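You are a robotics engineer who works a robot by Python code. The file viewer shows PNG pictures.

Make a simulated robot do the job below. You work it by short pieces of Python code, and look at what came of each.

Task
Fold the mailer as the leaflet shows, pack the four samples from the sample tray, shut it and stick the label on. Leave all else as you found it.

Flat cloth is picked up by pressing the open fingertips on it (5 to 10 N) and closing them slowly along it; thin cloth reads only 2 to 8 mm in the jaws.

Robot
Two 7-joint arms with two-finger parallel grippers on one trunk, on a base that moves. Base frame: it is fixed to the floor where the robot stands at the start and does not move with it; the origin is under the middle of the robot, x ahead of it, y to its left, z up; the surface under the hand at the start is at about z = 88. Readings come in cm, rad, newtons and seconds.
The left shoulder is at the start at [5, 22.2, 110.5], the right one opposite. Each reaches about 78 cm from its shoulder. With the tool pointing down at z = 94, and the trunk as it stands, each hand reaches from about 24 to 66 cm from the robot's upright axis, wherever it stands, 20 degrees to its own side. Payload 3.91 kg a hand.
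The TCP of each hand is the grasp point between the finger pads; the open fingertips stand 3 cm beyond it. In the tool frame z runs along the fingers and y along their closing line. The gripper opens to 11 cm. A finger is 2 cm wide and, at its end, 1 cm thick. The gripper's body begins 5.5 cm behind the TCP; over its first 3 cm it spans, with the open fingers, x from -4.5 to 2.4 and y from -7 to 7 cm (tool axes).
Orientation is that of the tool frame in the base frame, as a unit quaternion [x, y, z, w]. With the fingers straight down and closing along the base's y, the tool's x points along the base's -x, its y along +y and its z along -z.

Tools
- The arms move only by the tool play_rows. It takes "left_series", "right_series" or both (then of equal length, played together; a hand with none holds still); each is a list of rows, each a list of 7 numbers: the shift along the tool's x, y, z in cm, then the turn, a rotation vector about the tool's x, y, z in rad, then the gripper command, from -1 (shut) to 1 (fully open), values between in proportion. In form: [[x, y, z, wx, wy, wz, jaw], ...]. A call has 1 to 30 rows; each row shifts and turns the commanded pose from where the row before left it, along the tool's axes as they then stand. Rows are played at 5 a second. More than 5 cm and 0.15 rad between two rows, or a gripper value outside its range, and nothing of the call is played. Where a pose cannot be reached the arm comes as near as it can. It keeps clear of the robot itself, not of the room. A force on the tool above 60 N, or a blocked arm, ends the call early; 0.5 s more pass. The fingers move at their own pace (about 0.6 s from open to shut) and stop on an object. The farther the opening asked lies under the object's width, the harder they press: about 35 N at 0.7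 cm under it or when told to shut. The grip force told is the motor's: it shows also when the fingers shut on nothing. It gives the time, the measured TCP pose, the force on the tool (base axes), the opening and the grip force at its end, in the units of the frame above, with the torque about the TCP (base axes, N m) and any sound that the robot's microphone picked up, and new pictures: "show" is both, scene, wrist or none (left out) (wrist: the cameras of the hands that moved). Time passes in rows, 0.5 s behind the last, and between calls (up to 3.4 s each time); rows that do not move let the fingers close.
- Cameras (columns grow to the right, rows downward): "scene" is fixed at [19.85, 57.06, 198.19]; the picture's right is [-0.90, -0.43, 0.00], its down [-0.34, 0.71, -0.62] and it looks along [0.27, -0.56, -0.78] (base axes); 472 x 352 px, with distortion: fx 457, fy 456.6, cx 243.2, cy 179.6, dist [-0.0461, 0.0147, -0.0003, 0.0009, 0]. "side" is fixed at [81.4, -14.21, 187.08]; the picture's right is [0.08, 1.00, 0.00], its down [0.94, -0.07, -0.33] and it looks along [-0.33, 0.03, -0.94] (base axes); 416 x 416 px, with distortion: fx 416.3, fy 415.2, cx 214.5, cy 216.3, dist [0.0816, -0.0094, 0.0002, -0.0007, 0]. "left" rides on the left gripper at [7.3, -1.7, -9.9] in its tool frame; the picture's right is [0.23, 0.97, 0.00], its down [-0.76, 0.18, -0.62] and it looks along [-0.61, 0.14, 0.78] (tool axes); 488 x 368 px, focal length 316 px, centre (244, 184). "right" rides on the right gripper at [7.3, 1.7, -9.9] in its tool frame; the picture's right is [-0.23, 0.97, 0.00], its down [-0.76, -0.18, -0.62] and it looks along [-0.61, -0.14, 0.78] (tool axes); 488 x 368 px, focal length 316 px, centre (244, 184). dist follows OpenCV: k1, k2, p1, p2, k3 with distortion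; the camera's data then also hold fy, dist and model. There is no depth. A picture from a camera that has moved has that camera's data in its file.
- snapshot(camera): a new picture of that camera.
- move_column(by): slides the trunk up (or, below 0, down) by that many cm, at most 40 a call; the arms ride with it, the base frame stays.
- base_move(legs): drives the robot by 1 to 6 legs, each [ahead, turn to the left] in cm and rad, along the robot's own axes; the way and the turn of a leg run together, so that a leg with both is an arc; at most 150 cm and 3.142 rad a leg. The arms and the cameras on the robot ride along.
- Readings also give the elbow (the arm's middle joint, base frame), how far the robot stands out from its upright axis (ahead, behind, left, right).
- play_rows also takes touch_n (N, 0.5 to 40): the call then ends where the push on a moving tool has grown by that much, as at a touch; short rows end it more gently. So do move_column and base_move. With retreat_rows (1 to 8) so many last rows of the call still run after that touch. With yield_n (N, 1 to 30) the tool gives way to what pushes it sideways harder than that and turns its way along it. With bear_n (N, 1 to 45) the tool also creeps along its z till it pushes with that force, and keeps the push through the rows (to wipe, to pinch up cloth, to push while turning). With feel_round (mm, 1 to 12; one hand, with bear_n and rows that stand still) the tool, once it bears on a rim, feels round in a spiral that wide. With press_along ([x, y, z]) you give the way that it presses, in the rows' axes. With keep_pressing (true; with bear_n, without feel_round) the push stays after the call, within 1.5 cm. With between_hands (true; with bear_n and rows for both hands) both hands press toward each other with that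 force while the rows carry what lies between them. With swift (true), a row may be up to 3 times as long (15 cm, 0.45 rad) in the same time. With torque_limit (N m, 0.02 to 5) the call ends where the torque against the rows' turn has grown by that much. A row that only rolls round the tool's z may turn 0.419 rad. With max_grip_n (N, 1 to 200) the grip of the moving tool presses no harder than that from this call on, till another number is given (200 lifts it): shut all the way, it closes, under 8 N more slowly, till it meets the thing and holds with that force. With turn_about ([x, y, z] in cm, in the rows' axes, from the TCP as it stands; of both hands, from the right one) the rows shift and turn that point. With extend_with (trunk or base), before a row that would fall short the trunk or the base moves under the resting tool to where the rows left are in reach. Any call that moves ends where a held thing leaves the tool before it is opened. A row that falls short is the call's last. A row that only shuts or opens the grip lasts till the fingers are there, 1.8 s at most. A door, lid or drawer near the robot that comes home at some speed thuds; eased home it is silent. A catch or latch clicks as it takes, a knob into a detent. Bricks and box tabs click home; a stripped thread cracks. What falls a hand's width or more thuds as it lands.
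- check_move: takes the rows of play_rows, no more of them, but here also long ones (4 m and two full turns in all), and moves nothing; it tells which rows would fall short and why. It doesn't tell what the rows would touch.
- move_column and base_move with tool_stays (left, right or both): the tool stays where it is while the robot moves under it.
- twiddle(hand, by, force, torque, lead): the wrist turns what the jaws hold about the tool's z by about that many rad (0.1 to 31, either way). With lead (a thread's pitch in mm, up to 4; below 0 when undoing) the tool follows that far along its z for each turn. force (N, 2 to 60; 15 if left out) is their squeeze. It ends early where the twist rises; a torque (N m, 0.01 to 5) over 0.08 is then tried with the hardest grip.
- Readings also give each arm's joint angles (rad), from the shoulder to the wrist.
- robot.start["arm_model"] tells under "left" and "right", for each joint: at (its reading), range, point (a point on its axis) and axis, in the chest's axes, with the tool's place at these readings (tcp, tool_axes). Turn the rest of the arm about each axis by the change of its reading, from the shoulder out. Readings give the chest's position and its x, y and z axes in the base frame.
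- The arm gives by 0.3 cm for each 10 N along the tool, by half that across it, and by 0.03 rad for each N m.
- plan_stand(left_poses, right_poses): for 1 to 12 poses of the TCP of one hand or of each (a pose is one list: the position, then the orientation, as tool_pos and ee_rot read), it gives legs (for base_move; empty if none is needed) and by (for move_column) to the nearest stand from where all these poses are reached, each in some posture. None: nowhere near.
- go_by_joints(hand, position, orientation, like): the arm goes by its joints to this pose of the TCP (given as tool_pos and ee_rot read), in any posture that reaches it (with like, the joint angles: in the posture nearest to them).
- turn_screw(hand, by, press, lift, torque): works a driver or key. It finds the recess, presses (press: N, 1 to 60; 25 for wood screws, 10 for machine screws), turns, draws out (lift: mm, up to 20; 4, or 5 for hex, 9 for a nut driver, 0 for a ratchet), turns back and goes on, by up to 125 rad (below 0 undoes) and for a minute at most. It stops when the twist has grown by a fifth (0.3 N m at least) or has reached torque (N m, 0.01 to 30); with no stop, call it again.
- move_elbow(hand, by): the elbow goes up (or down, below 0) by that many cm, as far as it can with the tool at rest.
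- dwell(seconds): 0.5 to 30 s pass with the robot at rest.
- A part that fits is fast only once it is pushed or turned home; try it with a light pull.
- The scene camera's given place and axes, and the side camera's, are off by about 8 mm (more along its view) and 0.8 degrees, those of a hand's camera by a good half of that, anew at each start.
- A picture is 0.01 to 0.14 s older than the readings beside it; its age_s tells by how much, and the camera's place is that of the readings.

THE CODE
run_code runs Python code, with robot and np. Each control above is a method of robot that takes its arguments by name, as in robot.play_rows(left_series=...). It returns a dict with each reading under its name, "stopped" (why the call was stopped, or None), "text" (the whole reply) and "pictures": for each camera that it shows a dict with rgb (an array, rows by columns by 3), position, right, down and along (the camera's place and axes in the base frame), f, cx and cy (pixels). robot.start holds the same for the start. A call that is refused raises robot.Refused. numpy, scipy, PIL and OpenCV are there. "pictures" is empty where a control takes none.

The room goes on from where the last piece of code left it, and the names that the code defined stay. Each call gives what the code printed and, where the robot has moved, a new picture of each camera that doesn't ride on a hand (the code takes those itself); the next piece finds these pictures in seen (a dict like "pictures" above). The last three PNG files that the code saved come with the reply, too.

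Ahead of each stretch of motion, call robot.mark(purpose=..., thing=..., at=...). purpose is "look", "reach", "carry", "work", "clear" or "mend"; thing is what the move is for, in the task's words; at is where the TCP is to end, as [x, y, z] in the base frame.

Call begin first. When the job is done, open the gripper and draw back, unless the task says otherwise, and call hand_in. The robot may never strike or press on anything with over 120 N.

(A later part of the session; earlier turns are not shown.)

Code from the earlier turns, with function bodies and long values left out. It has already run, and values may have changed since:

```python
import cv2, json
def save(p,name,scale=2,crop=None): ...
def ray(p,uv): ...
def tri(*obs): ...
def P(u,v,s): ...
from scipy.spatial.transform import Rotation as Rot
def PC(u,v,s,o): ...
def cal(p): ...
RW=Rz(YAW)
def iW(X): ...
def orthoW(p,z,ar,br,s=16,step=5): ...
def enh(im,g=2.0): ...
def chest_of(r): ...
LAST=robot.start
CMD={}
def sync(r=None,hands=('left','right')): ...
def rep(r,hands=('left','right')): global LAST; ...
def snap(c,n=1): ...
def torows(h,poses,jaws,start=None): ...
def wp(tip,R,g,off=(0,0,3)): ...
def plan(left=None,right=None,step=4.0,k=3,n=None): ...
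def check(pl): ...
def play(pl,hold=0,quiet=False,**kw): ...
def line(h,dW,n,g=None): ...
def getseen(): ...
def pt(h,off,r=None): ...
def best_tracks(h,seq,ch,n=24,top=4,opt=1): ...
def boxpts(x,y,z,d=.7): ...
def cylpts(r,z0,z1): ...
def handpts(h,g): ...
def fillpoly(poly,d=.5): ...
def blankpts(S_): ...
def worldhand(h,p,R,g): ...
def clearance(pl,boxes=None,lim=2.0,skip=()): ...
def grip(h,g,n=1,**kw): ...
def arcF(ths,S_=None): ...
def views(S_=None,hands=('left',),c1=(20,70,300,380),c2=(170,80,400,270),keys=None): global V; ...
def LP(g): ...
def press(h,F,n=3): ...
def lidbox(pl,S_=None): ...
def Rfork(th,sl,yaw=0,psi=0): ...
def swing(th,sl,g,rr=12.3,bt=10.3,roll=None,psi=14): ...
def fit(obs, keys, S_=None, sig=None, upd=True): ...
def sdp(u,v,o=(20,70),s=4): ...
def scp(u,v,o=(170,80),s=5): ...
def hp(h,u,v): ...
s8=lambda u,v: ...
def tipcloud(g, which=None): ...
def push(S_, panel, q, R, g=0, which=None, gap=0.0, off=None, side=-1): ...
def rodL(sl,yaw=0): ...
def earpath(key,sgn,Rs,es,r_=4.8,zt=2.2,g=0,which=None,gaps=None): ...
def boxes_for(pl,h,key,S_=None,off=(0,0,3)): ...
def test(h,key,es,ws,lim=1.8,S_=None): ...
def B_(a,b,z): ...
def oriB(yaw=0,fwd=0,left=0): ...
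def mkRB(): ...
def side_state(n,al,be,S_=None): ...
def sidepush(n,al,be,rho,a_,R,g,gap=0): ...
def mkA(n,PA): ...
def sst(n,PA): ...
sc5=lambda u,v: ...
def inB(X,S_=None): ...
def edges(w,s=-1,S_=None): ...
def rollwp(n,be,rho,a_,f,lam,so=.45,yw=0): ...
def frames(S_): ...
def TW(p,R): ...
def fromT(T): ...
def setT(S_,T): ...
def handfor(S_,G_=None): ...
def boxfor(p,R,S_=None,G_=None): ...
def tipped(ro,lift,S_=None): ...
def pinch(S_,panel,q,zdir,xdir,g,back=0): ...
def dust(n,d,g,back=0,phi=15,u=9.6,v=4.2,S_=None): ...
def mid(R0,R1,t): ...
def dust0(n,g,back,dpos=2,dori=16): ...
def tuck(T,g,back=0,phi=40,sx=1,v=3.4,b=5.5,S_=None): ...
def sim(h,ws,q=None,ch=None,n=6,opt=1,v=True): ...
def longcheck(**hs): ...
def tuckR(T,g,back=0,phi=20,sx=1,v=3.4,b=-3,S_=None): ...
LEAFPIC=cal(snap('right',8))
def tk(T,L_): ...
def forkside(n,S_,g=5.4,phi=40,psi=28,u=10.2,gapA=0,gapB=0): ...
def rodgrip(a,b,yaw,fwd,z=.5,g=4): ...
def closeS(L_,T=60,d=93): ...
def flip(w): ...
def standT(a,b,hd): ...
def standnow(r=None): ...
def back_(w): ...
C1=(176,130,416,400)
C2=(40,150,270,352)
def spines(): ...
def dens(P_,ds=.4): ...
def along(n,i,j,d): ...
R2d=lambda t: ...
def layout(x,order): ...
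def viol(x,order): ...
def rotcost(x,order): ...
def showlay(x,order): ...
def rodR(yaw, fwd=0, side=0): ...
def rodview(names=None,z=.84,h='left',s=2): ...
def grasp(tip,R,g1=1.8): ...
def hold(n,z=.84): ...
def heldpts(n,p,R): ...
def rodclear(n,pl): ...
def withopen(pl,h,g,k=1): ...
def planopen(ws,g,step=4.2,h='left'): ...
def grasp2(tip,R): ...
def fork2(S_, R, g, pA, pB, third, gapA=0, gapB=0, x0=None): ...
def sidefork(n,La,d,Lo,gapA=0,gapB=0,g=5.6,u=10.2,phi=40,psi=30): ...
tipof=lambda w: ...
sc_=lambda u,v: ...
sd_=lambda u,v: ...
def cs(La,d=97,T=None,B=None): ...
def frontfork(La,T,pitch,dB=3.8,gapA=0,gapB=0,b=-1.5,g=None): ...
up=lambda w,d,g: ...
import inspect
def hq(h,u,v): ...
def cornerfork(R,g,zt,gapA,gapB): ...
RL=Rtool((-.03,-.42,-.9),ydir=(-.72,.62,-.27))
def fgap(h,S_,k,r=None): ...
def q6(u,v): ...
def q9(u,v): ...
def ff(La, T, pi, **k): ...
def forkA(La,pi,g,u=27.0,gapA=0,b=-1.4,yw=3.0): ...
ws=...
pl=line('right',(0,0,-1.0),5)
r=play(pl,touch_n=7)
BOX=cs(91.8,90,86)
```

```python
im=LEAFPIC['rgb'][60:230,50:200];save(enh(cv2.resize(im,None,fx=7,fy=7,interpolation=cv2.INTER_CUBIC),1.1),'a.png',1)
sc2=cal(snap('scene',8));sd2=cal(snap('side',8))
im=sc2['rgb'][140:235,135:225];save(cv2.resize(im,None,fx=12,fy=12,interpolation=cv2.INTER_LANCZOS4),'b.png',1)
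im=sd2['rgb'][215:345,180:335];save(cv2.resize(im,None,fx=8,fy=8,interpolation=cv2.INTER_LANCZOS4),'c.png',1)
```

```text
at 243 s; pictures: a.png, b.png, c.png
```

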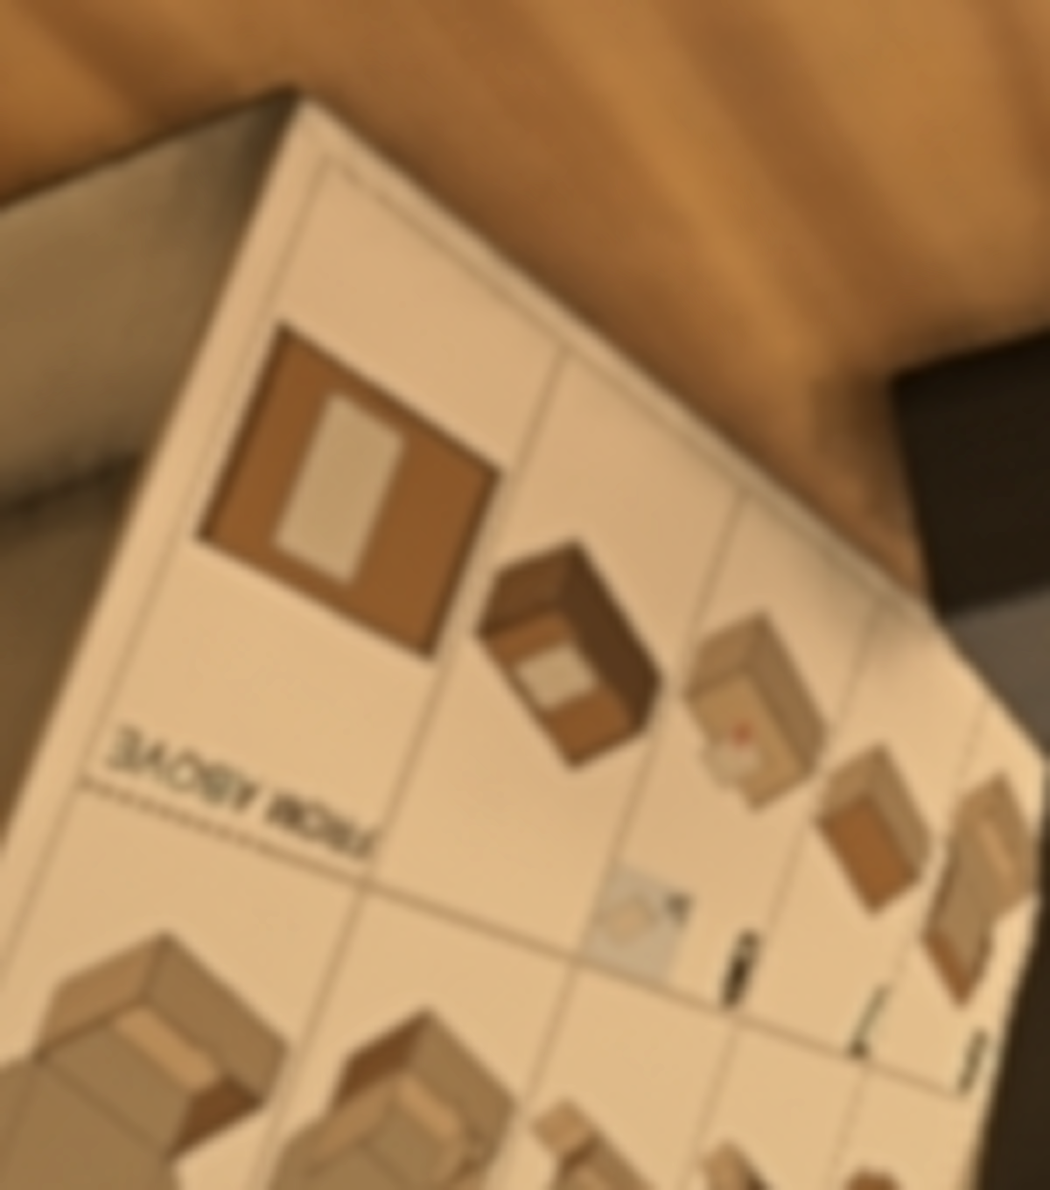

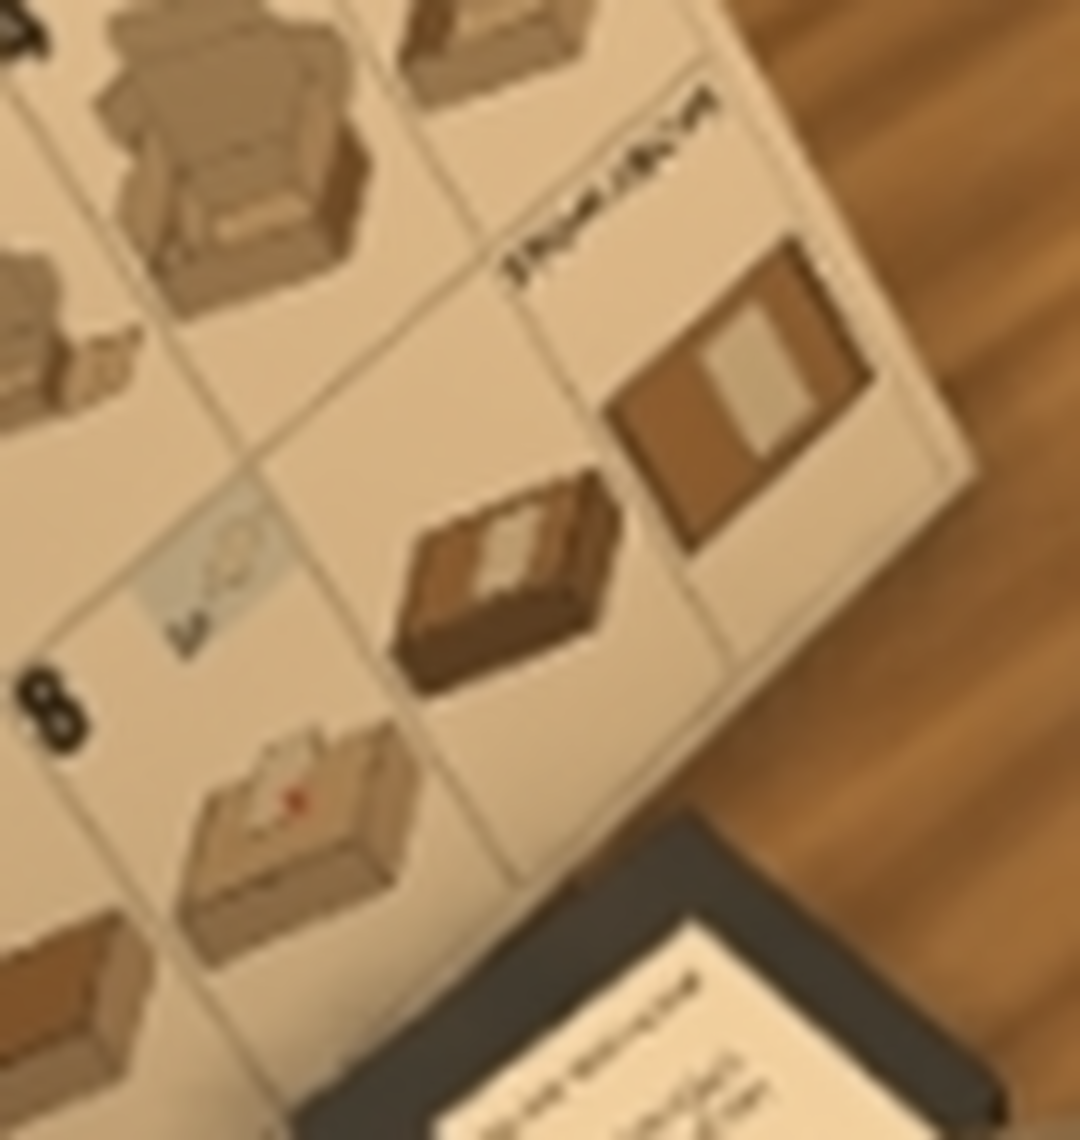

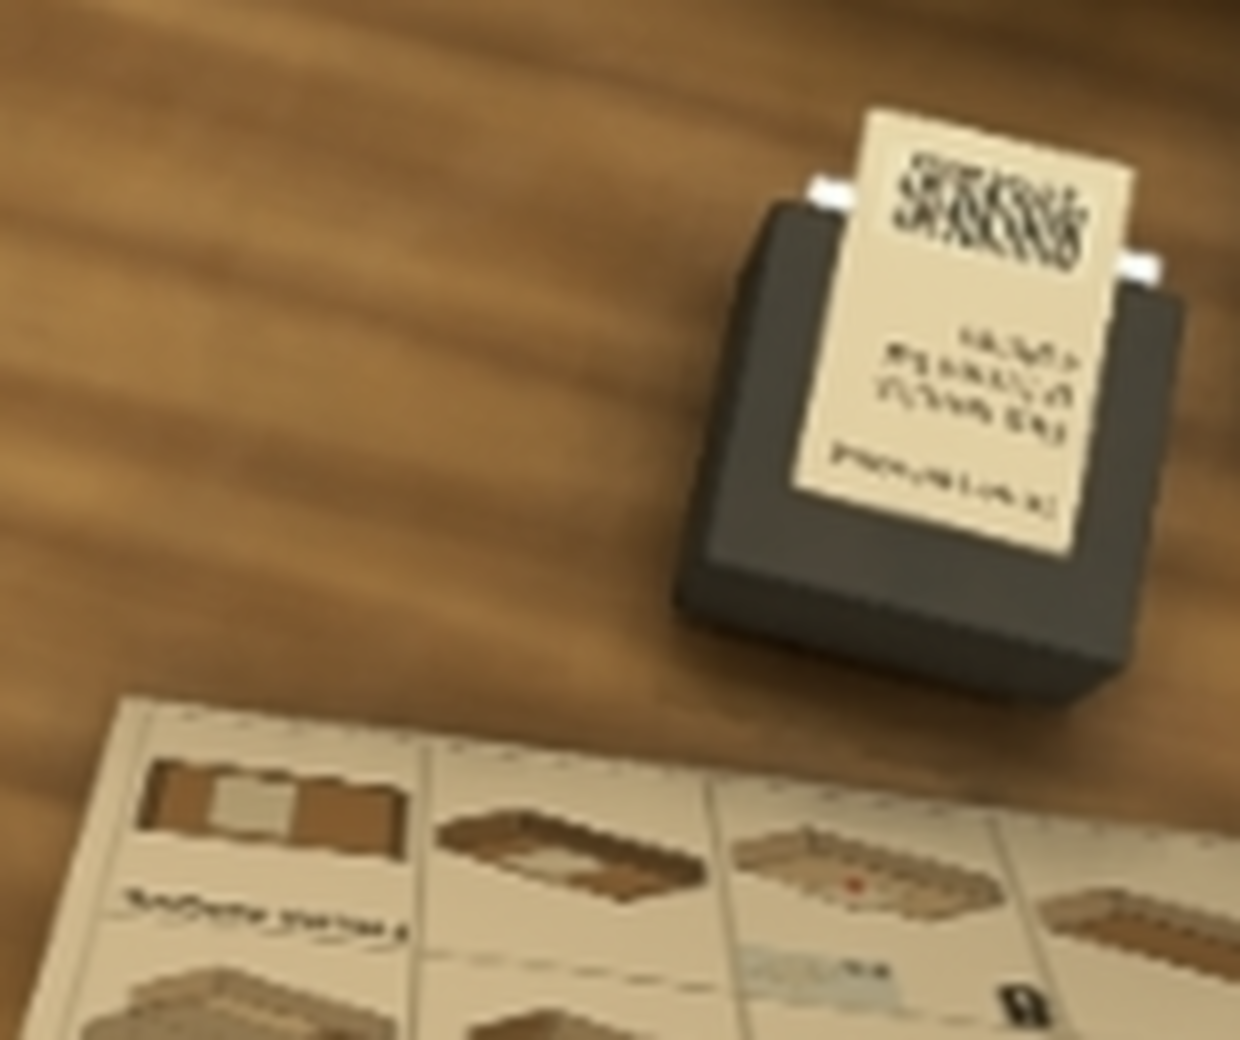

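```python
dst=np.float32([(7.75,11.95),(7.75,-11.95),(-7.75,-11.95),(-7.75,11.95)])
for bxc,lb in [([(433,662),(196,539),(281,319),(503,470)],[(350,588),(272,545),(336,393),(406,435)]),([(603,411),(793,233),(876,376),(692,556)],[(696,352),(754,299),(816,407),(759,460)]),([(404,862),(134,829),(146,757),(411,790)],[(291,838),(207,828),(215,775),(299,783)])]:
    H=cv2.getPerspectiveTransform(np.float32(bxc),dst);q=cv2.perspectiveTransform(np.float32([lb]),H)[0];print(q.round(1).tolist(),q.mean(0).round(2))
im=sc2['rgb'][205:275,150:225];save(cv2.resize(im,None,fx=14,fy=14,interpolation=cv2.INTER_LANCZOS4),'b.png',1)
```

```text
[[5.800000190734863, 1.7999999523162842], [5.699999809265137, -6.0], [-5.599999904632568, -5.5], [-5.800000190734863, 1.7000000476837158]] [ 0.03 -2.04]
[[5.800000190734863, 1.7999999523162842], [5.699999809265137, -5.5], [-5.800000190734863, -5.300000190734863], [-5.699999809265137, 2.0]] [ 0.02 -1.76]
[[5.599999904632568, 1.7999999523162842], [5.699999809265137, -5.699999809265137], [-5.699999809265137, -5.599999904632568], [-6.300000190734863, 1.899999976158142]] [-0.17 -1.91]
at 243 s; pictures: b.png
```

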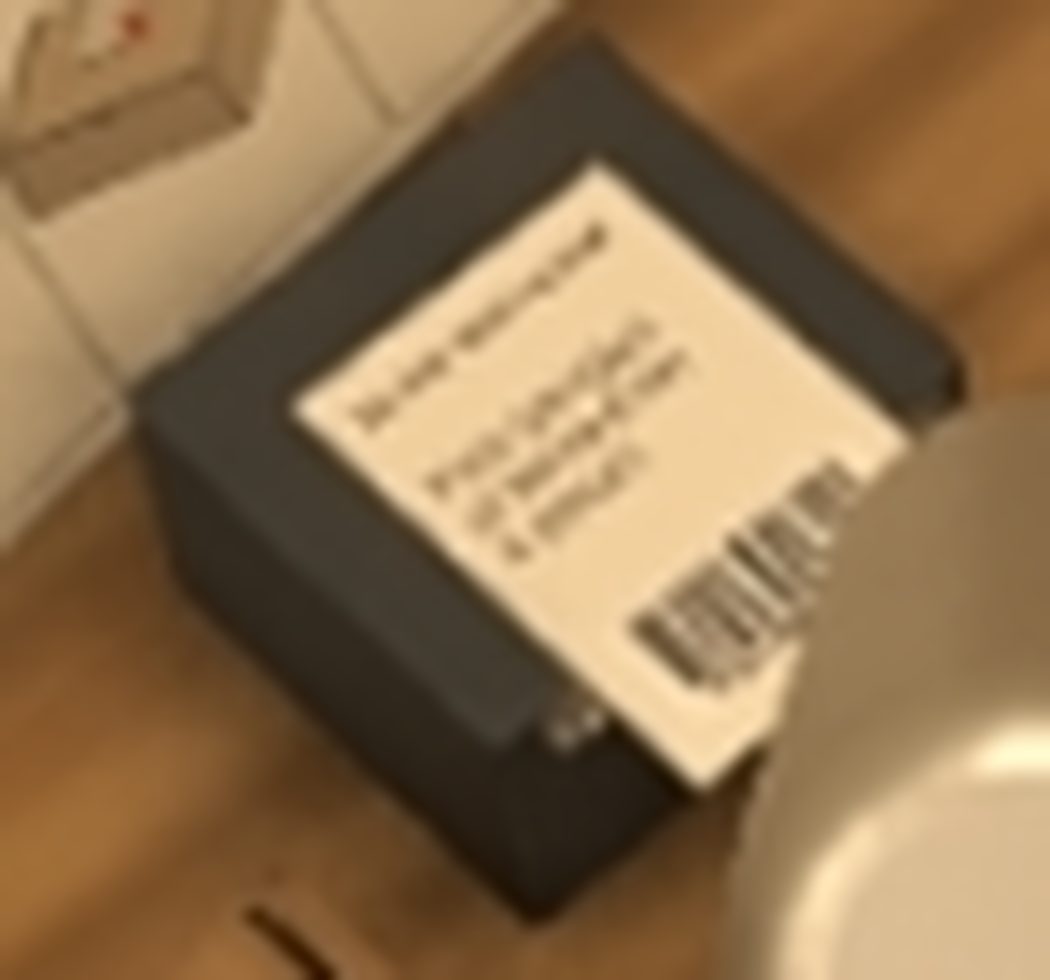

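```python
def s14(u,v): return sc2,PC(u,v,14,(150,205))
def d8(u,v): return sd2,PC(u,v,8,(180,215))
for n,a_,b_ in[('BL',(290,406),(1071,557)),('BR',(597,160),(792,484)),('FL',(703,791),(1136,168)),('barL',(560,738),(1160,269)),('dispFL',(503,750),(1186,298)),('dispFR',(965,365),(778,200)),('dispBL',(128,402),(1130,664)),('dispBR',(592,28),(706,560))]:
    X,e=tri(s14(*a_),d8(*b_));print(n,iW(X).round(2),e)
def onz(p,uv,z):
    v=ray(p,uv);t=(88+z-p['position'][2])/v[2];return iW(p['position']+t*v)
print('FR',onz(*d8(868,106),7.4).round(2),'FL',onz(*d8(1136,168),7.4).round(2),'barR',onz(*d8(808,190),7.1).round(2),'botFL',onz(*s14(538,922),0).round(2))
for h in('left','right'): print(h,pt(h,(0,0,3)).round(2),LAST[h+'_joint angles'])
```

```text
BL [ 5.27 40.17  7.41] [array([ 0.2, -0.1]), array([0.2, 0.2])]
BR [ 5.77 32.45  7.57] [array([ 0.3, -0.1]), array([0.3, 0.3])]
FL [-6.22 39.31  7.25] [array([ 0.2, -0.1]), array([0.1, 0.1])]
barL [-3.57 40.61  7.14] [array([ 0., -0.]), array([-0.,  0.])]
dispFL [-3.02 41.51  7.01] [array([ 0., -0.]), array([-0.,  0.])]
dispFR [-2.22 29.92  6.98] [array([ 0.1, -0. ]), array([0.1, 0.1])]
dispBL [ 7.53 42.36  7.16] [array([ 0.2, -0. ]), array([0.2, 0.2])]
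dispBR [ 8.45 30.68  7.43] [array([-0.1,  0. ]), array([-0.1, -0.1])]
FR [-5.63 31.57  7.4 ] FL [-6.19 39.25  7.4 ] barR [-2.75 30.62  7.1 ] botFL [-2.86 41.48  0.  ]
left [-5.75 68.03  4.97] [1.269, 0.838, -1.393, 1.77, -1.503, 1.218, -1.391]
right [-18.95  55.04   5.69] [1.508, 0.318, -1.759, 2.299, 0.988, -1.585, 0.319]
at 243 s; pictures: none, as the robot has not moved
```

```python
LY=4.35;LF=np.array([-5.92,35.45,7.3]);ua=np.array([np.cos(np.radians(LY)),np.sin(np.radians(LY)),0])
RP=lambda pi,yw=LY: rodR(yw+90,0,-pi)
wr=[wp((-20.3,54.8,9.5),RP(28),7.2),wp((-20.5,49,12),RP(48),5.5),wp((-16,38.5,10.5),RP(74),3.6),wp(LF-ua*2.2+[0,0,.3],RP(83),3.0)]
RLp=rodR(BOX['yaw'],0,-12);print((RW.T@RLp).round(2))
wl_=[wp(B_(6.4,11.3,10.5),RL,6.5),wp(B_(5,8,14),mid(RL,RLp,.55),4),wp(B_(3.5,3,14.5),RLp,2.0)]
sim('right',wr);sim('left',wl_)
pl=plan(left=wl_,right=wr,step=3.6,k=3)
check(pl);clearance(pl,BOX,2.5)
```

```text
[[-1.   -0.07  0.02]
 [-0.07  0.98 -0.21]
 [ 0.   -0.21 -0.98]]
     [ 1.8   0.26 -1.85  2.41  1.11 -1.47  0.49] e 0.000 m 0.11 elb [-20.  29.  38.] wr [-31.  54.  29.]
     [ 2.02  0.09 -2.13  2.48  0.86 -1.51  0.84] e 0.187 m 0.03 elb [-21.  34.  44.] wr [-33.  53.  26.]
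     [ 1.45  0.91 -2.52  2.48 -0.69 -1.59  0.51] e 0.124 m 0.03 elb [-31.  13.  28.] wr [-35.  37.  13.]
     [ 1.37  1.04 -2.33  2.27 -0.79 -1.33  0.56] e 0.000 m 0.24 elb [-34.  11.  27.] wr [-30.  34.  10.]
     [ 1.55  0.86 -1.59  1.76 -1.3   1.2  -1.42] e 0.000 m 0.75 elb [-22. 101.  31.] wr [-5. 78. 30.]
     [ 1.72  0.71 -1.65  1.77 -1.3   1.3  -1.63] e 0.000 m 0.71 elb [-20.  97.  35.] wr [-6. 72. 35.]
     [ 1.78  0.52 -1.69  1.75 -1.35  1.32 -1.78] e 0.000 m 0.69 elb [-18.  92.  37.] wr [-8. 65. 36.]
 pred left 13 rows [ 1.79  0.52 -1.7   1.75 -1.35  1.31 -1.78] e 0.000 margin 0.69 wallgap 99 elbow [-18.  92.  37.] wrist [-8. 65. 36.]
 pred right 13 rows [ 1.39  1.04 -2.34  2.27 -0.79 -1.34  0.57] e 0.258 margin 0.03 wallgap 49 elbow [-34.  11.  27.] wrist [-30.  34.  10.]
right hand would fall short: row 4, 5, 6, 7, 8, 9, 10 (row 4: joint 4 at its end (1 is at the shoulder); short by 2.1 cm and 0.105 rad; another posture of the arm reaches the last pose; with extend_with the robot looks for a place from which the rows are in reach)
 clearance<2.5: {'left/fingers/B': (0.1, 0), 'left/fingers/L': (0.2, 0), 'left/fingers/eBL': (1.0, 0), 'left/fingers/sL': (0.8, 0), 'left/fingers/p1L': (1.0, 1), 'left/fingers/p2L': (1.5, 0), 'left/fingers/dL': (1.9, 0), 'right/fingers/L': (1.4, 0), 'right/body/table': (1.7, 12), 'right/fingers/dispenser': (2.3, 12)}
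at 243 s; pictures: scene, side
```

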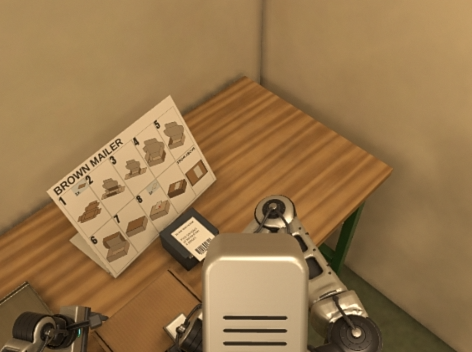

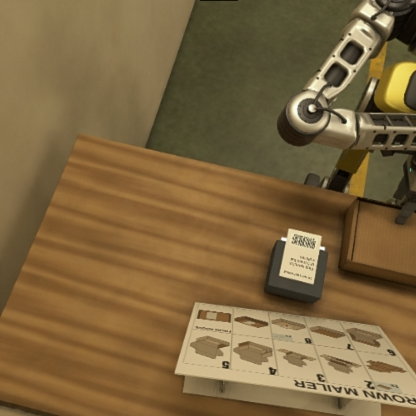

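```python
print(LAST['trunk travel left (down, up)'],LAST['stands out'],LAST['chest position'],iW(np.array(LAST['chest position'])))
wg=wp(LF+ua*1.6,RP(83),3.0)
wpl=wp(B_(-4.15,-1.9,8.7),RP(83,BOX['yaw']),0)
wout=wp(B_(-10,-1.9,10),RP(83,BOX['yaw']),2)
wlp=wp(B_(3,-1.9,7.7),RLp,2);wlp2=wp(B_(-4.5,-1.9,7.7),RLp,2)
q7=lambda w:[float(x) for x in list(w[0])+list(Rot.from_matrix(w[1]).as_quat())]
res=robot.plan_stand(left_poses=[q7(w) for w in(wl_[-1],wlp,wlp2)],right_poses=[q7(w) for w in(wr[-2],wr[-1],wg,wpl,wout)])
print(res['text'] if 'text' in res else res)
```

```text
[-43.9, 4.4] [50.5, 29.3, 49.7, 36.1] [20.61, 47.4, 119.7] [-51.42  59.22  31.7 ]
legs: [[0.0, 0.785], [-10.61, 0.0], [0.0, -0.785]]
by: 0.0
at 243 s; pictures: scene, side
```

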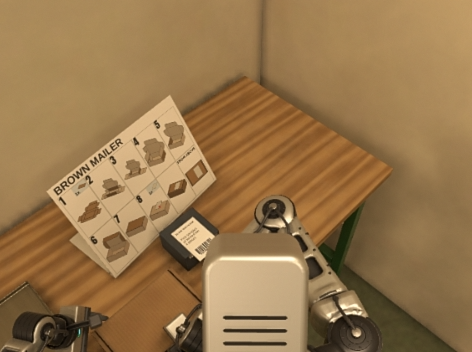

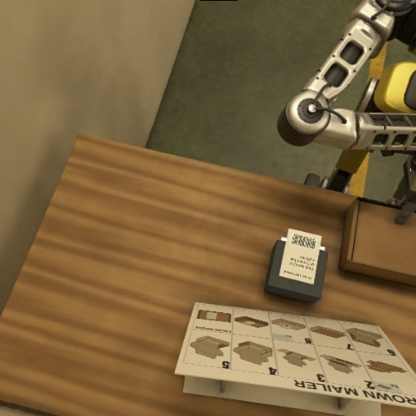

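```python
ch0=chest_of(LAST);fw=np.array([np.cos(LAST['robot x, y, heading'][2]),np.sin(LAST['robot x, y, heading'][2]),0])
RLp=rodR(BOX['yaw'],8,-24);print((RW.T@RLp).round(2))
wlp=wp(B_(3.5,-1.9,7.7),RLp,2);wlp2=wp(B_(-4.5,-1.9,7.7),RLp,2);wlh=wp(B_(3,3,14.5),RLp,2.0)
for back in(10,13,16):
    ch=(ch0[0]-fw*back,ch0[1]);print('back',back)
    sim('right',[wp((-29,50,12),RP(30),6),wp((-20,40,11),RP(65),4),wr[-1],wg,wp(LF+[-1,2,4],RP(83),0),wpl,wout],ch=ch)
    sim('left',[wp(B_(-4,10,13),mid(RL,RLp,.3),5),wlh,wlp,wlp2],ch=ch)
```

```text
[[-0.99 -0.01  0.16]
 [-0.07  0.92 -0.4 ]
 [-0.14 -0.4  -0.9 ]]
back 10
     [ 1.93  0.49 -1.9   2.48  1.14 -1.38  0.34] e 0.034 m 0.03 elb [-33.  23.  41.] wr [-39.  50.  31.]
     [ 1.86  0.82 -2.51  2.48 -0.12 -1.33  0.54] e 0.041 m 0.03 elb [-39.  15.  36.] wr [-39.  39.  20.]
     [ 1.48  0.89 -2.27  1.97 -0.62 -1.13  0.68] e 0.000 m 0.30 elb [-40.  14.  29.] wr [-30.  34.  10.]
     [ 1.3   0.88 -1.99  1.83 -0.62 -0.97  0.58] e 0.000 m 0.58 elb [-40.  14.  25.] wr [-26.  34.  10.]
     [ 1.16  0.97 -1.73  2.03 -0.51 -1.    0.31] e 0.000 m 0.48 elb [-43.  13.  24.] wr [-29.  36.  14.]
     [ 0.79  0.46 -1.58  2.06 -0.66 -1.45 -0.03] e 0.000 m 0.45 elb [-39.  24.  12.] wr [-37.  53.  11.]
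     [ 0.51  0.48 -1.44  2.24 -0.84 -1.46 -0.24] e 0.000 m 0.27 elb [-45.  24.   8.] wr [-42.  53.  13.]
     [ 1.61  0.8  -1.58  1.81 -1.36  1.21 -1.51] e 0.000 m 0.70 elb [-31. 100.  33.] wr [-16.  76.  33.]
     [ 1.62  0.53 -1.55  1.52 -1.47  1.18 -2.05] e 0.000 m 0.83 elb [-27.  93.  33.] wr [-11.  69.  34.]
     [ 1.48  0.37 -1.57  1.38 -1.59  1.08 -2.03] e 0.000 m 0.77 elb [-26.  89.  29.] wr [-11.  64.  28.]
     [ 1.5   0.46 -1.62  1.74 -1.72  1.07 -1.71] e 0.000 m 0.77 elb [-26.  91.  30.] wr [-19.  63.  28.]
back 13
     [ 1.85  0.57 -1.85  2.44  1.1  -1.4   0.22] e 0.000 m 0.08 elb [-37.  21.  38.] wr [-40.  49.  31.]
     [ 1.49  1.03 -2.02  2.43 -0.07 -1.23  0.18] e 0.000 m 0.08 elb [-46.  12.  30.] wr [-40.  38.  20.]
     [ 1.1   0.95 -1.73  1.87 -0.64 -0.9   0.44] e 0.000 m 0.64 elb [-46.  13.  23.] wr [-30.  34.  10.]
     [ 0.93  0.86 -1.46  1.72 -0.62 -0.75  0.32] e 0.000 m 0.80 elb [-46.  15.  20.] wr [-26.  34.  10.]
     [ 0.79  0.89 -1.22  1.92 -0.47 -0.81  0.03] e 0.000 m 0.60 elb [-48.  15.  18.] wr [-29.  36.  14.]
     [ 0.48  0.39 -1.18  1.98 -0.74 -1.16 -0.28] e 0.000 m 0.53 elb [-48.  27.   7.] wr [-37.  53.  11.]
     [ 0.22  0.37 -1.07  2.18 -0.86 -1.15 -0.46] e 0.000 m 0.33 elb [-55.  28.   4.] wr [-42.  53.  13.]
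     [ 1.61  0.74 -1.57  1.67 -1.33  1.23 -1.59] e 0.000 m 0.78 elb [-33.  99.  33.] wr [-16.  76.  33.]
     [ 1.61  0.46 -1.54  1.35 -1.44  1.2  -2.15] e 0.000 m 0.81 elb [-29.  91.  33.] wr [-11.  69.  34.]
     [ 1.48  0.3  -1.56  1.2  -1.54  1.1  -2.15] e 0.000 m 0.70 elb [-28.  87.  29.] wr [-11.  64.  28.]
     [ 1.5   0.42 -1.61  1.61 -1.67  1.07 -1.83] e 0.000 m 0.82 elb [-29.  90.  30.] wr [-19.  63.  28.]
back 16
     [ 1.81  0.6  -1.82  2.34  1.1  -1.38  0.1 ] e 0.000 m 0.18 elb [-40.  21.  37.] wr [-40.  49.  31.]
     [ 1.38  1.03 -1.85  2.33 -0.01 -1.15  0.08] e 0.000 m 0.18 elb [-49.  12.  28.] wr [-40.  38.  20.]
     [ 0.98  0.9  -1.53  1.75 -0.62 -0.78  0.36] e 0.000 m 0.76 elb [-49.  15.  21.] wr [-30.  34.  10.]
     [ 0.84  0.78 -1.27  1.59 -0.6  -0.63  0.2 ] e 0.000 m 0.93 elb [-48.  17.  17.] wr [-26.  34.  10.]
     [ 0.72  0.8  -1.06  1.8  -0.42 -0.71 -0.11] e 0.000 m 0.72 elb [-50.  17.  16.] wr [-29.  36.  14.]
     [ 0.54  0.37 -1.15  1.89 -0.69 -1.11 -0.27] e 0.000 m 0.62 elb [-50.  28.   8.] wr [-37.  53.  11.]
     [ 0.32  0.37 -1.06  2.11 -0.78 -1.14 -0.43] e 0.000 m 0.41 elb [-55.  28.   5.] wr [-42.  53.  13.]
     [ 1.6   0.67 -1.57  1.52 -1.31  1.25 -1.68] e 0.000 m 0.76 elb [-35.  97.  32.] wr [-16.  76.  33.]
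     [ 1.61  0.38 -1.54  1.16 -1.41  1.21 -2.27] e 0.000 m 0.74 elb [-32.  89.  33.] wr [-11.  69.  34.]
     [ 1.48  0.21 -1.54  0.98 -1.49  1.12 -2.29] e 0.000 m 0.61 elb [-31.  84.  29.] wr [-11.  64.  28.]
     [ 1.5   0.37 -1.6   1.46 -1.62  1.07 -1.94] e 0.000 m 0.77 elb [-32.  89.  30.] wr [-19.  63.  28.]
at 243 s; pictures: none, as the robot has not moved
```

```python
wl_=[wp(tipof(CMD['left'])+[.6,.3,3],RL,7),wp(tipof(CMD['left'])+[.8,.2,7.5],mid(RL,RLp,.15),6)]
wr_=[wp(tipof(CMD['right'])+[-.4,-.3,4],RP(24),7.2)]
pl=plan(left=wl_,right=wr_,step=3,k=2)
check(pl);clearance(pl,BOX,1.5)
robot.mark(purpose='clear',thing='mailer lid',at=[float(x) for x in wr_[-1][0]])
r=play(pl)
views(BOX,['left','right'],c1=C1,c2=C2,keys=['F','L','B'])
```

```text
pred left 4 rows [ 1.53  0.85 -1.49  1.78 -1.35  1.27 -1.47] e 0.000 margin 0.73 wallgap 99 elbow [-22. 100.  31.] wrist [-5. 77. 33.]
 pred right 4 rows [ 1.73  0.32 -1.77  2.34  1.17 -1.49  0.35] e 0.000 margin 0.17 wallgap 65 elbow [-20.  27.  36.] wrist [-28.  54.  30.]
every row is in reach
 clearance<1.5: {'left/fingers/B': (0.2, 0), 'left/fingers/L': (0.2, 0), 'left/fingers/eBL': (1.0, 0), 'left/fingers/sL': (0.8, 0), 'left/fingers/p1L': (1.0, 1), 'left/fingers/p2L': (1.4, 0), 'right/fingers/L': (0.7, 0)}
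t 244.0 stopped: None []
  left tip [-5.07 68.06 12.58] z [-0.   -0.41 -0.91] y [-0.64  0.7  -0.31] F [ 0.79 -0.32  0.3 ] T [-0.    0.03  0.  ] gap 5.98 grip 0.1
     q [ 1.4   0.83 -1.32  1.78 -1.43  1.36 -1.45] elbow [-21.8 100.1  28.4] wallgap 138.3
  right tip [-19.29  54.67   9.56] z [ 0.4   0.03 -0.91] y [-0.91 -0.07 -0.41] F [-0.21 -0.52  0.2 ] T [-0.    0.01  0.03] gap 7.3 grip 0.1
     q [ 1.58  0.35 -1.66  2.34  1.11 -1.62  0.28] elbow [-20.1  26.4  31.8] wallgap 64.4
  stand [-51.5   59.32] -4.4 chest z 119.7
  TEXT ["left joints allow a turn about the tool's z of: [1.571, -4.538]", "right joints allow a turn about the tool's z of: [2.967, -3.491]"]
  err left [-0.   -0.12  0.09] [ 0.26 -0.11  0.01]
  err right [ 0.07 -0.07 -0.13] [-0.04  0.1   0.09]
at 244 s; pictures: scene, side, a.png, b.png, c.png
```

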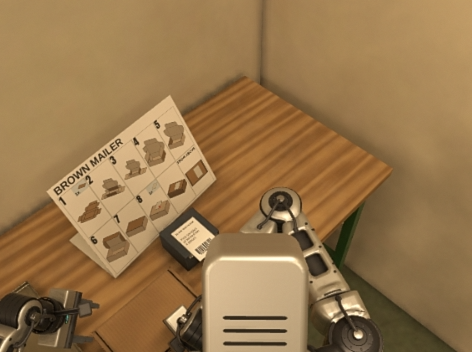

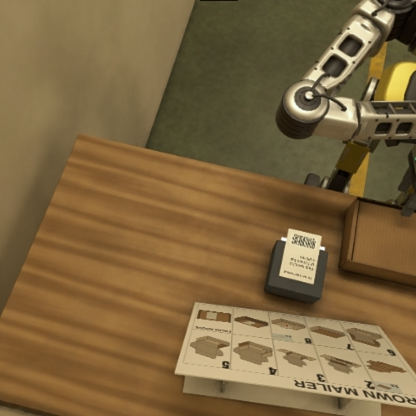

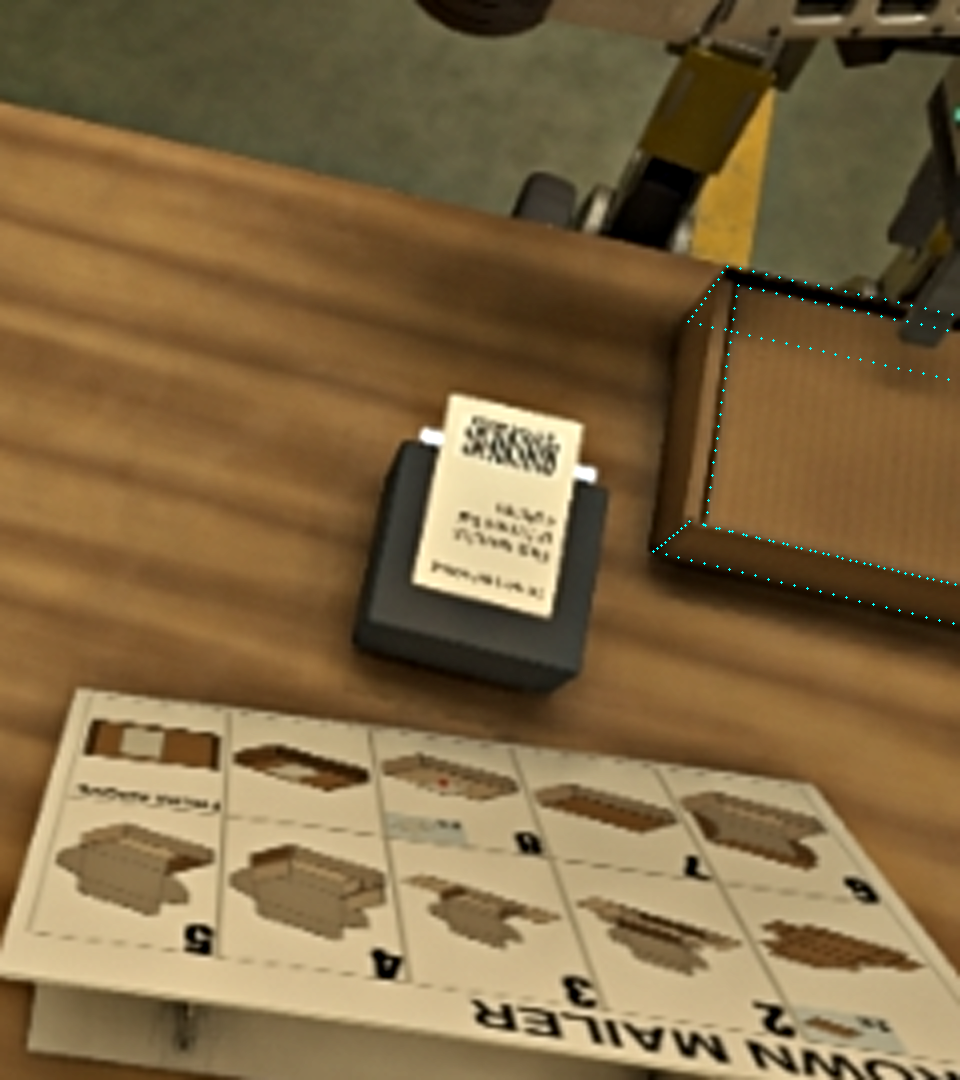

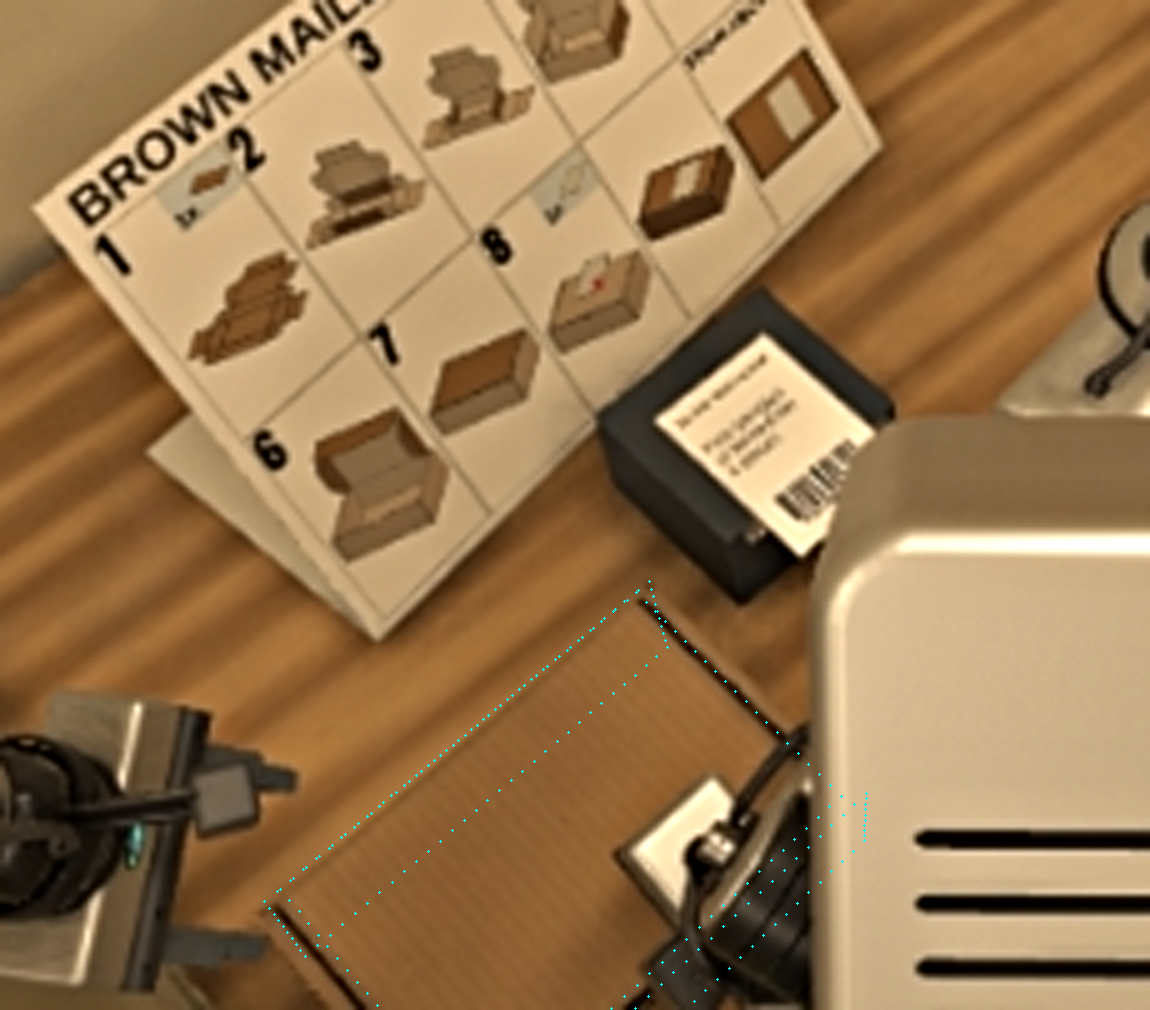

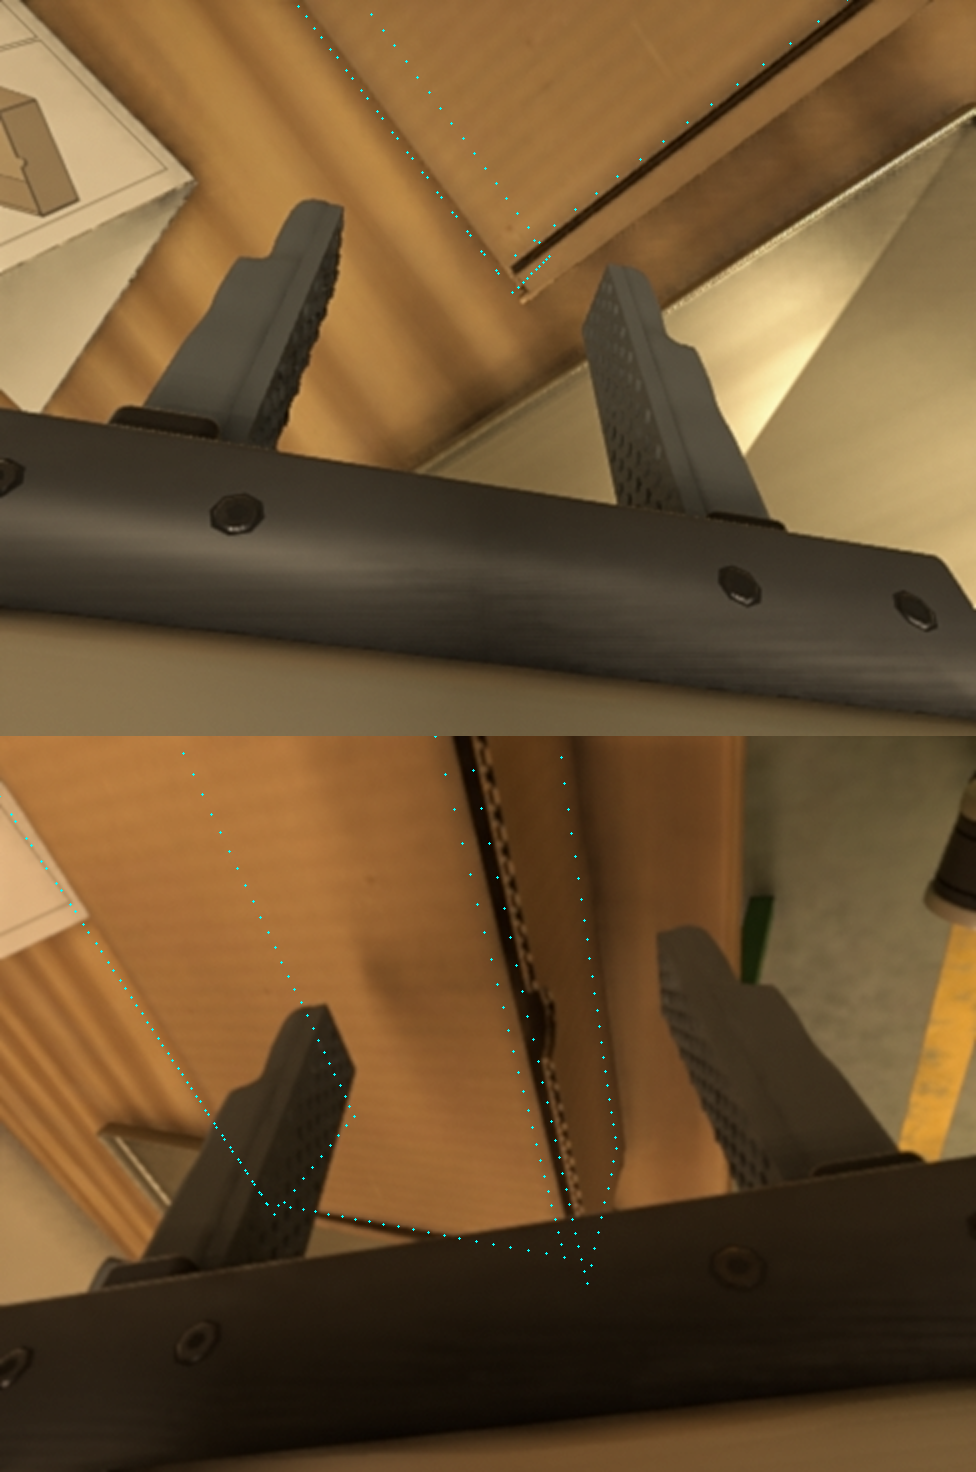

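```python
robot.mark(purpose='reach',thing='label',at=[float(x) for x in wr[-1][0]])
r=robot.base_move(legs=[[-14,0]])
sync(r,['left','right']);rep(r,['left','right']);print(r['stopped'],r.get('heard'))
wr=[wp((-27,48,10.5),RP(48),5.5),wp((-17,37.5,9.5),RP(76),3.6),wp(LF-ua*2.2+[0,0,.3],RP(83),3.0)]
sim('right',wr)
pl=plan(right=wr,step=3.8,k=3)
check(pl);clearance(pl,BOX,3)
```

```text
t 245.5 stopped: None []
  left tip [-18.73  69.01  12.61] z [ 0.   -0.41 -0.91] y [-0.64  0.7  -0.31] F [-0.05 -0.13 -0.7 ] T [0.   0.   0.01] gap 5.98 grip 0.0
     q [ 1.4   0.83 -1.32  1.78 -1.43  1.36 -1.45] elbow [-35.3 100.8  28.4] wallgap 139.7
  right tip [-32.97  55.68   9.46] z [ 0.41  0.03 -0.91] y [-0.91 -0.07 -0.41] F [ 0.82 -0.41  0.2 ] T [ 0.03 -0.02  0.  ] gap 7.3 grip 0.1
     q [ 1.58  0.35 -1.66  2.34  1.11 -1.62  0.28] elbow [-33.8  27.4  31.7] wallgap 66.3
  stand [-64.83  60.16] -4.3 chest z 119.63
None None
     [ 1.71  0.6  -2.02  2.48  0.53 -1.49  0.35] e 0.036 m 0.03 elb [-38.  20.  34.] wr [-42.  47.  25.]
     [ 1.39  1.04 -2.07  2.25 -0.44 -1.13  0.37] e 0.000 m 0.27 elb [-48.  12.  28.] wr [-38.  36.  15.]
     [ 1.14  0.93 -1.77  1.84 -0.63 -0.9   0.46] e 0.000 m 0.67 elb [-46.  14.  23.] wr [-30.  34.  10.]
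 pred right 12 rows [ 1.26  0.91 -1.93  1.84 -0.62 -0.94  0.54] e 0.036 margin 0.03 wallgap 52 elbow [-45.  14.  25.] wrist [-30.  34.  10.]
right hand would fall short: row 4, 5 (row 4: joint 4 at its end (1 is at the shoulder); short by 0.9 cm and 0.035 rad; another posture of the arm reaches the last pose; with extend_with the robot looks for a place from which the rows are in reach)
 clearance<3.0: {'right/body/table': (1.7, 11), 'right/fingers/dispenser': (2.3, 11)}
at 246 s; pictures: scene, side
```

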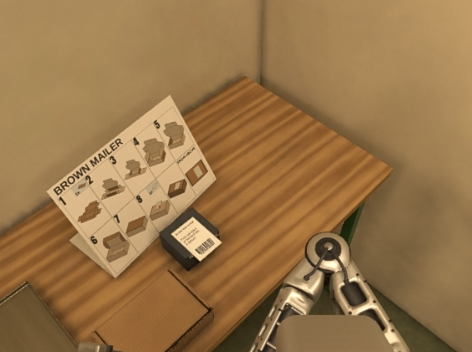

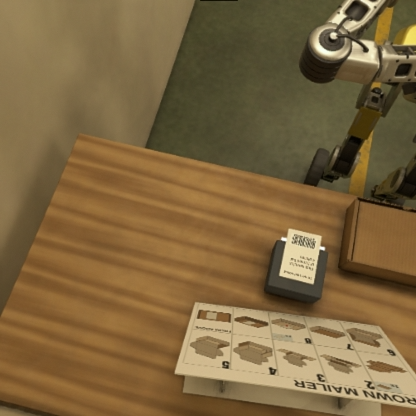

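```python
wr=[wp((-24,47,10.5),RP(44),5.5),wp((-14.5,38,9.3),RP(72),3.6),wp(LF-ua*2.0+[0,0,.3],RP(83),3.0)]
pl=plan(right=wr,step=3.8,k=3)
check(pl);clearance(pl,BOX,3)
a={'right_series':torows('right',*pl['right'])}
if 'every row' in robot.check_move(**a)['text']:
    robot.mark(purpose='reach',thing='label',at=[float(x) for x in wr[-1][0]])
    r=play(pl)
    V=getseen();V['right']=cal(snap('right',3))
    save(cv2.resize(V['right']['rgb'],None,fx=2,fy=2,interpolation=cv2.INTER_CUBIC),'c.png',1)
    im=V['side']['rgb'][170:320,240:380];save(enh(cv2.resize(im,None,fx=7,fy=7,interpolation=cv2.INTER_CUBIC),1.2),'a.png',1)
```

```text
pred right 12 rows [ 1.06  0.94 -1.67  1.83 -0.63 -0.86  0.41] e 0.000 margin 0.10 wallgap 52 elbow [-47.  14.  22.] wrist [-30.  34.  10.]
every row is in reach
 clearance<3.0: {'right/body/table': (1.7, 11), 'right/fingers/dispenser': (2.1, 11)}
t 248.3 stopped: None []
  right tip [-7.99 35.21  7.45] z [ 0.99  0.07 -0.12] y [-0.12 -0.01 -0.99] F [0.09 0.04 0.3 ] T [0.   0.02 0.  ] gap 3.1 grip 0.1
     q [ 1.23  0.92 -1.9   1.83 -0.63 -0.93  0.54] elbow [-45.2  13.8  24.8] wallgap 53.4
  stand [-64.83  60.31] -4.5 chest z 119.64
  TEXT ["right joints allow a turn about the tool's z of: [5.061, -3.84]"]
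  err right [-0.08 -0.08 -0.16] [ 0.06 -0.13 -0.06]
at 248 s; pictures: scene, side, c.png, a.png
```

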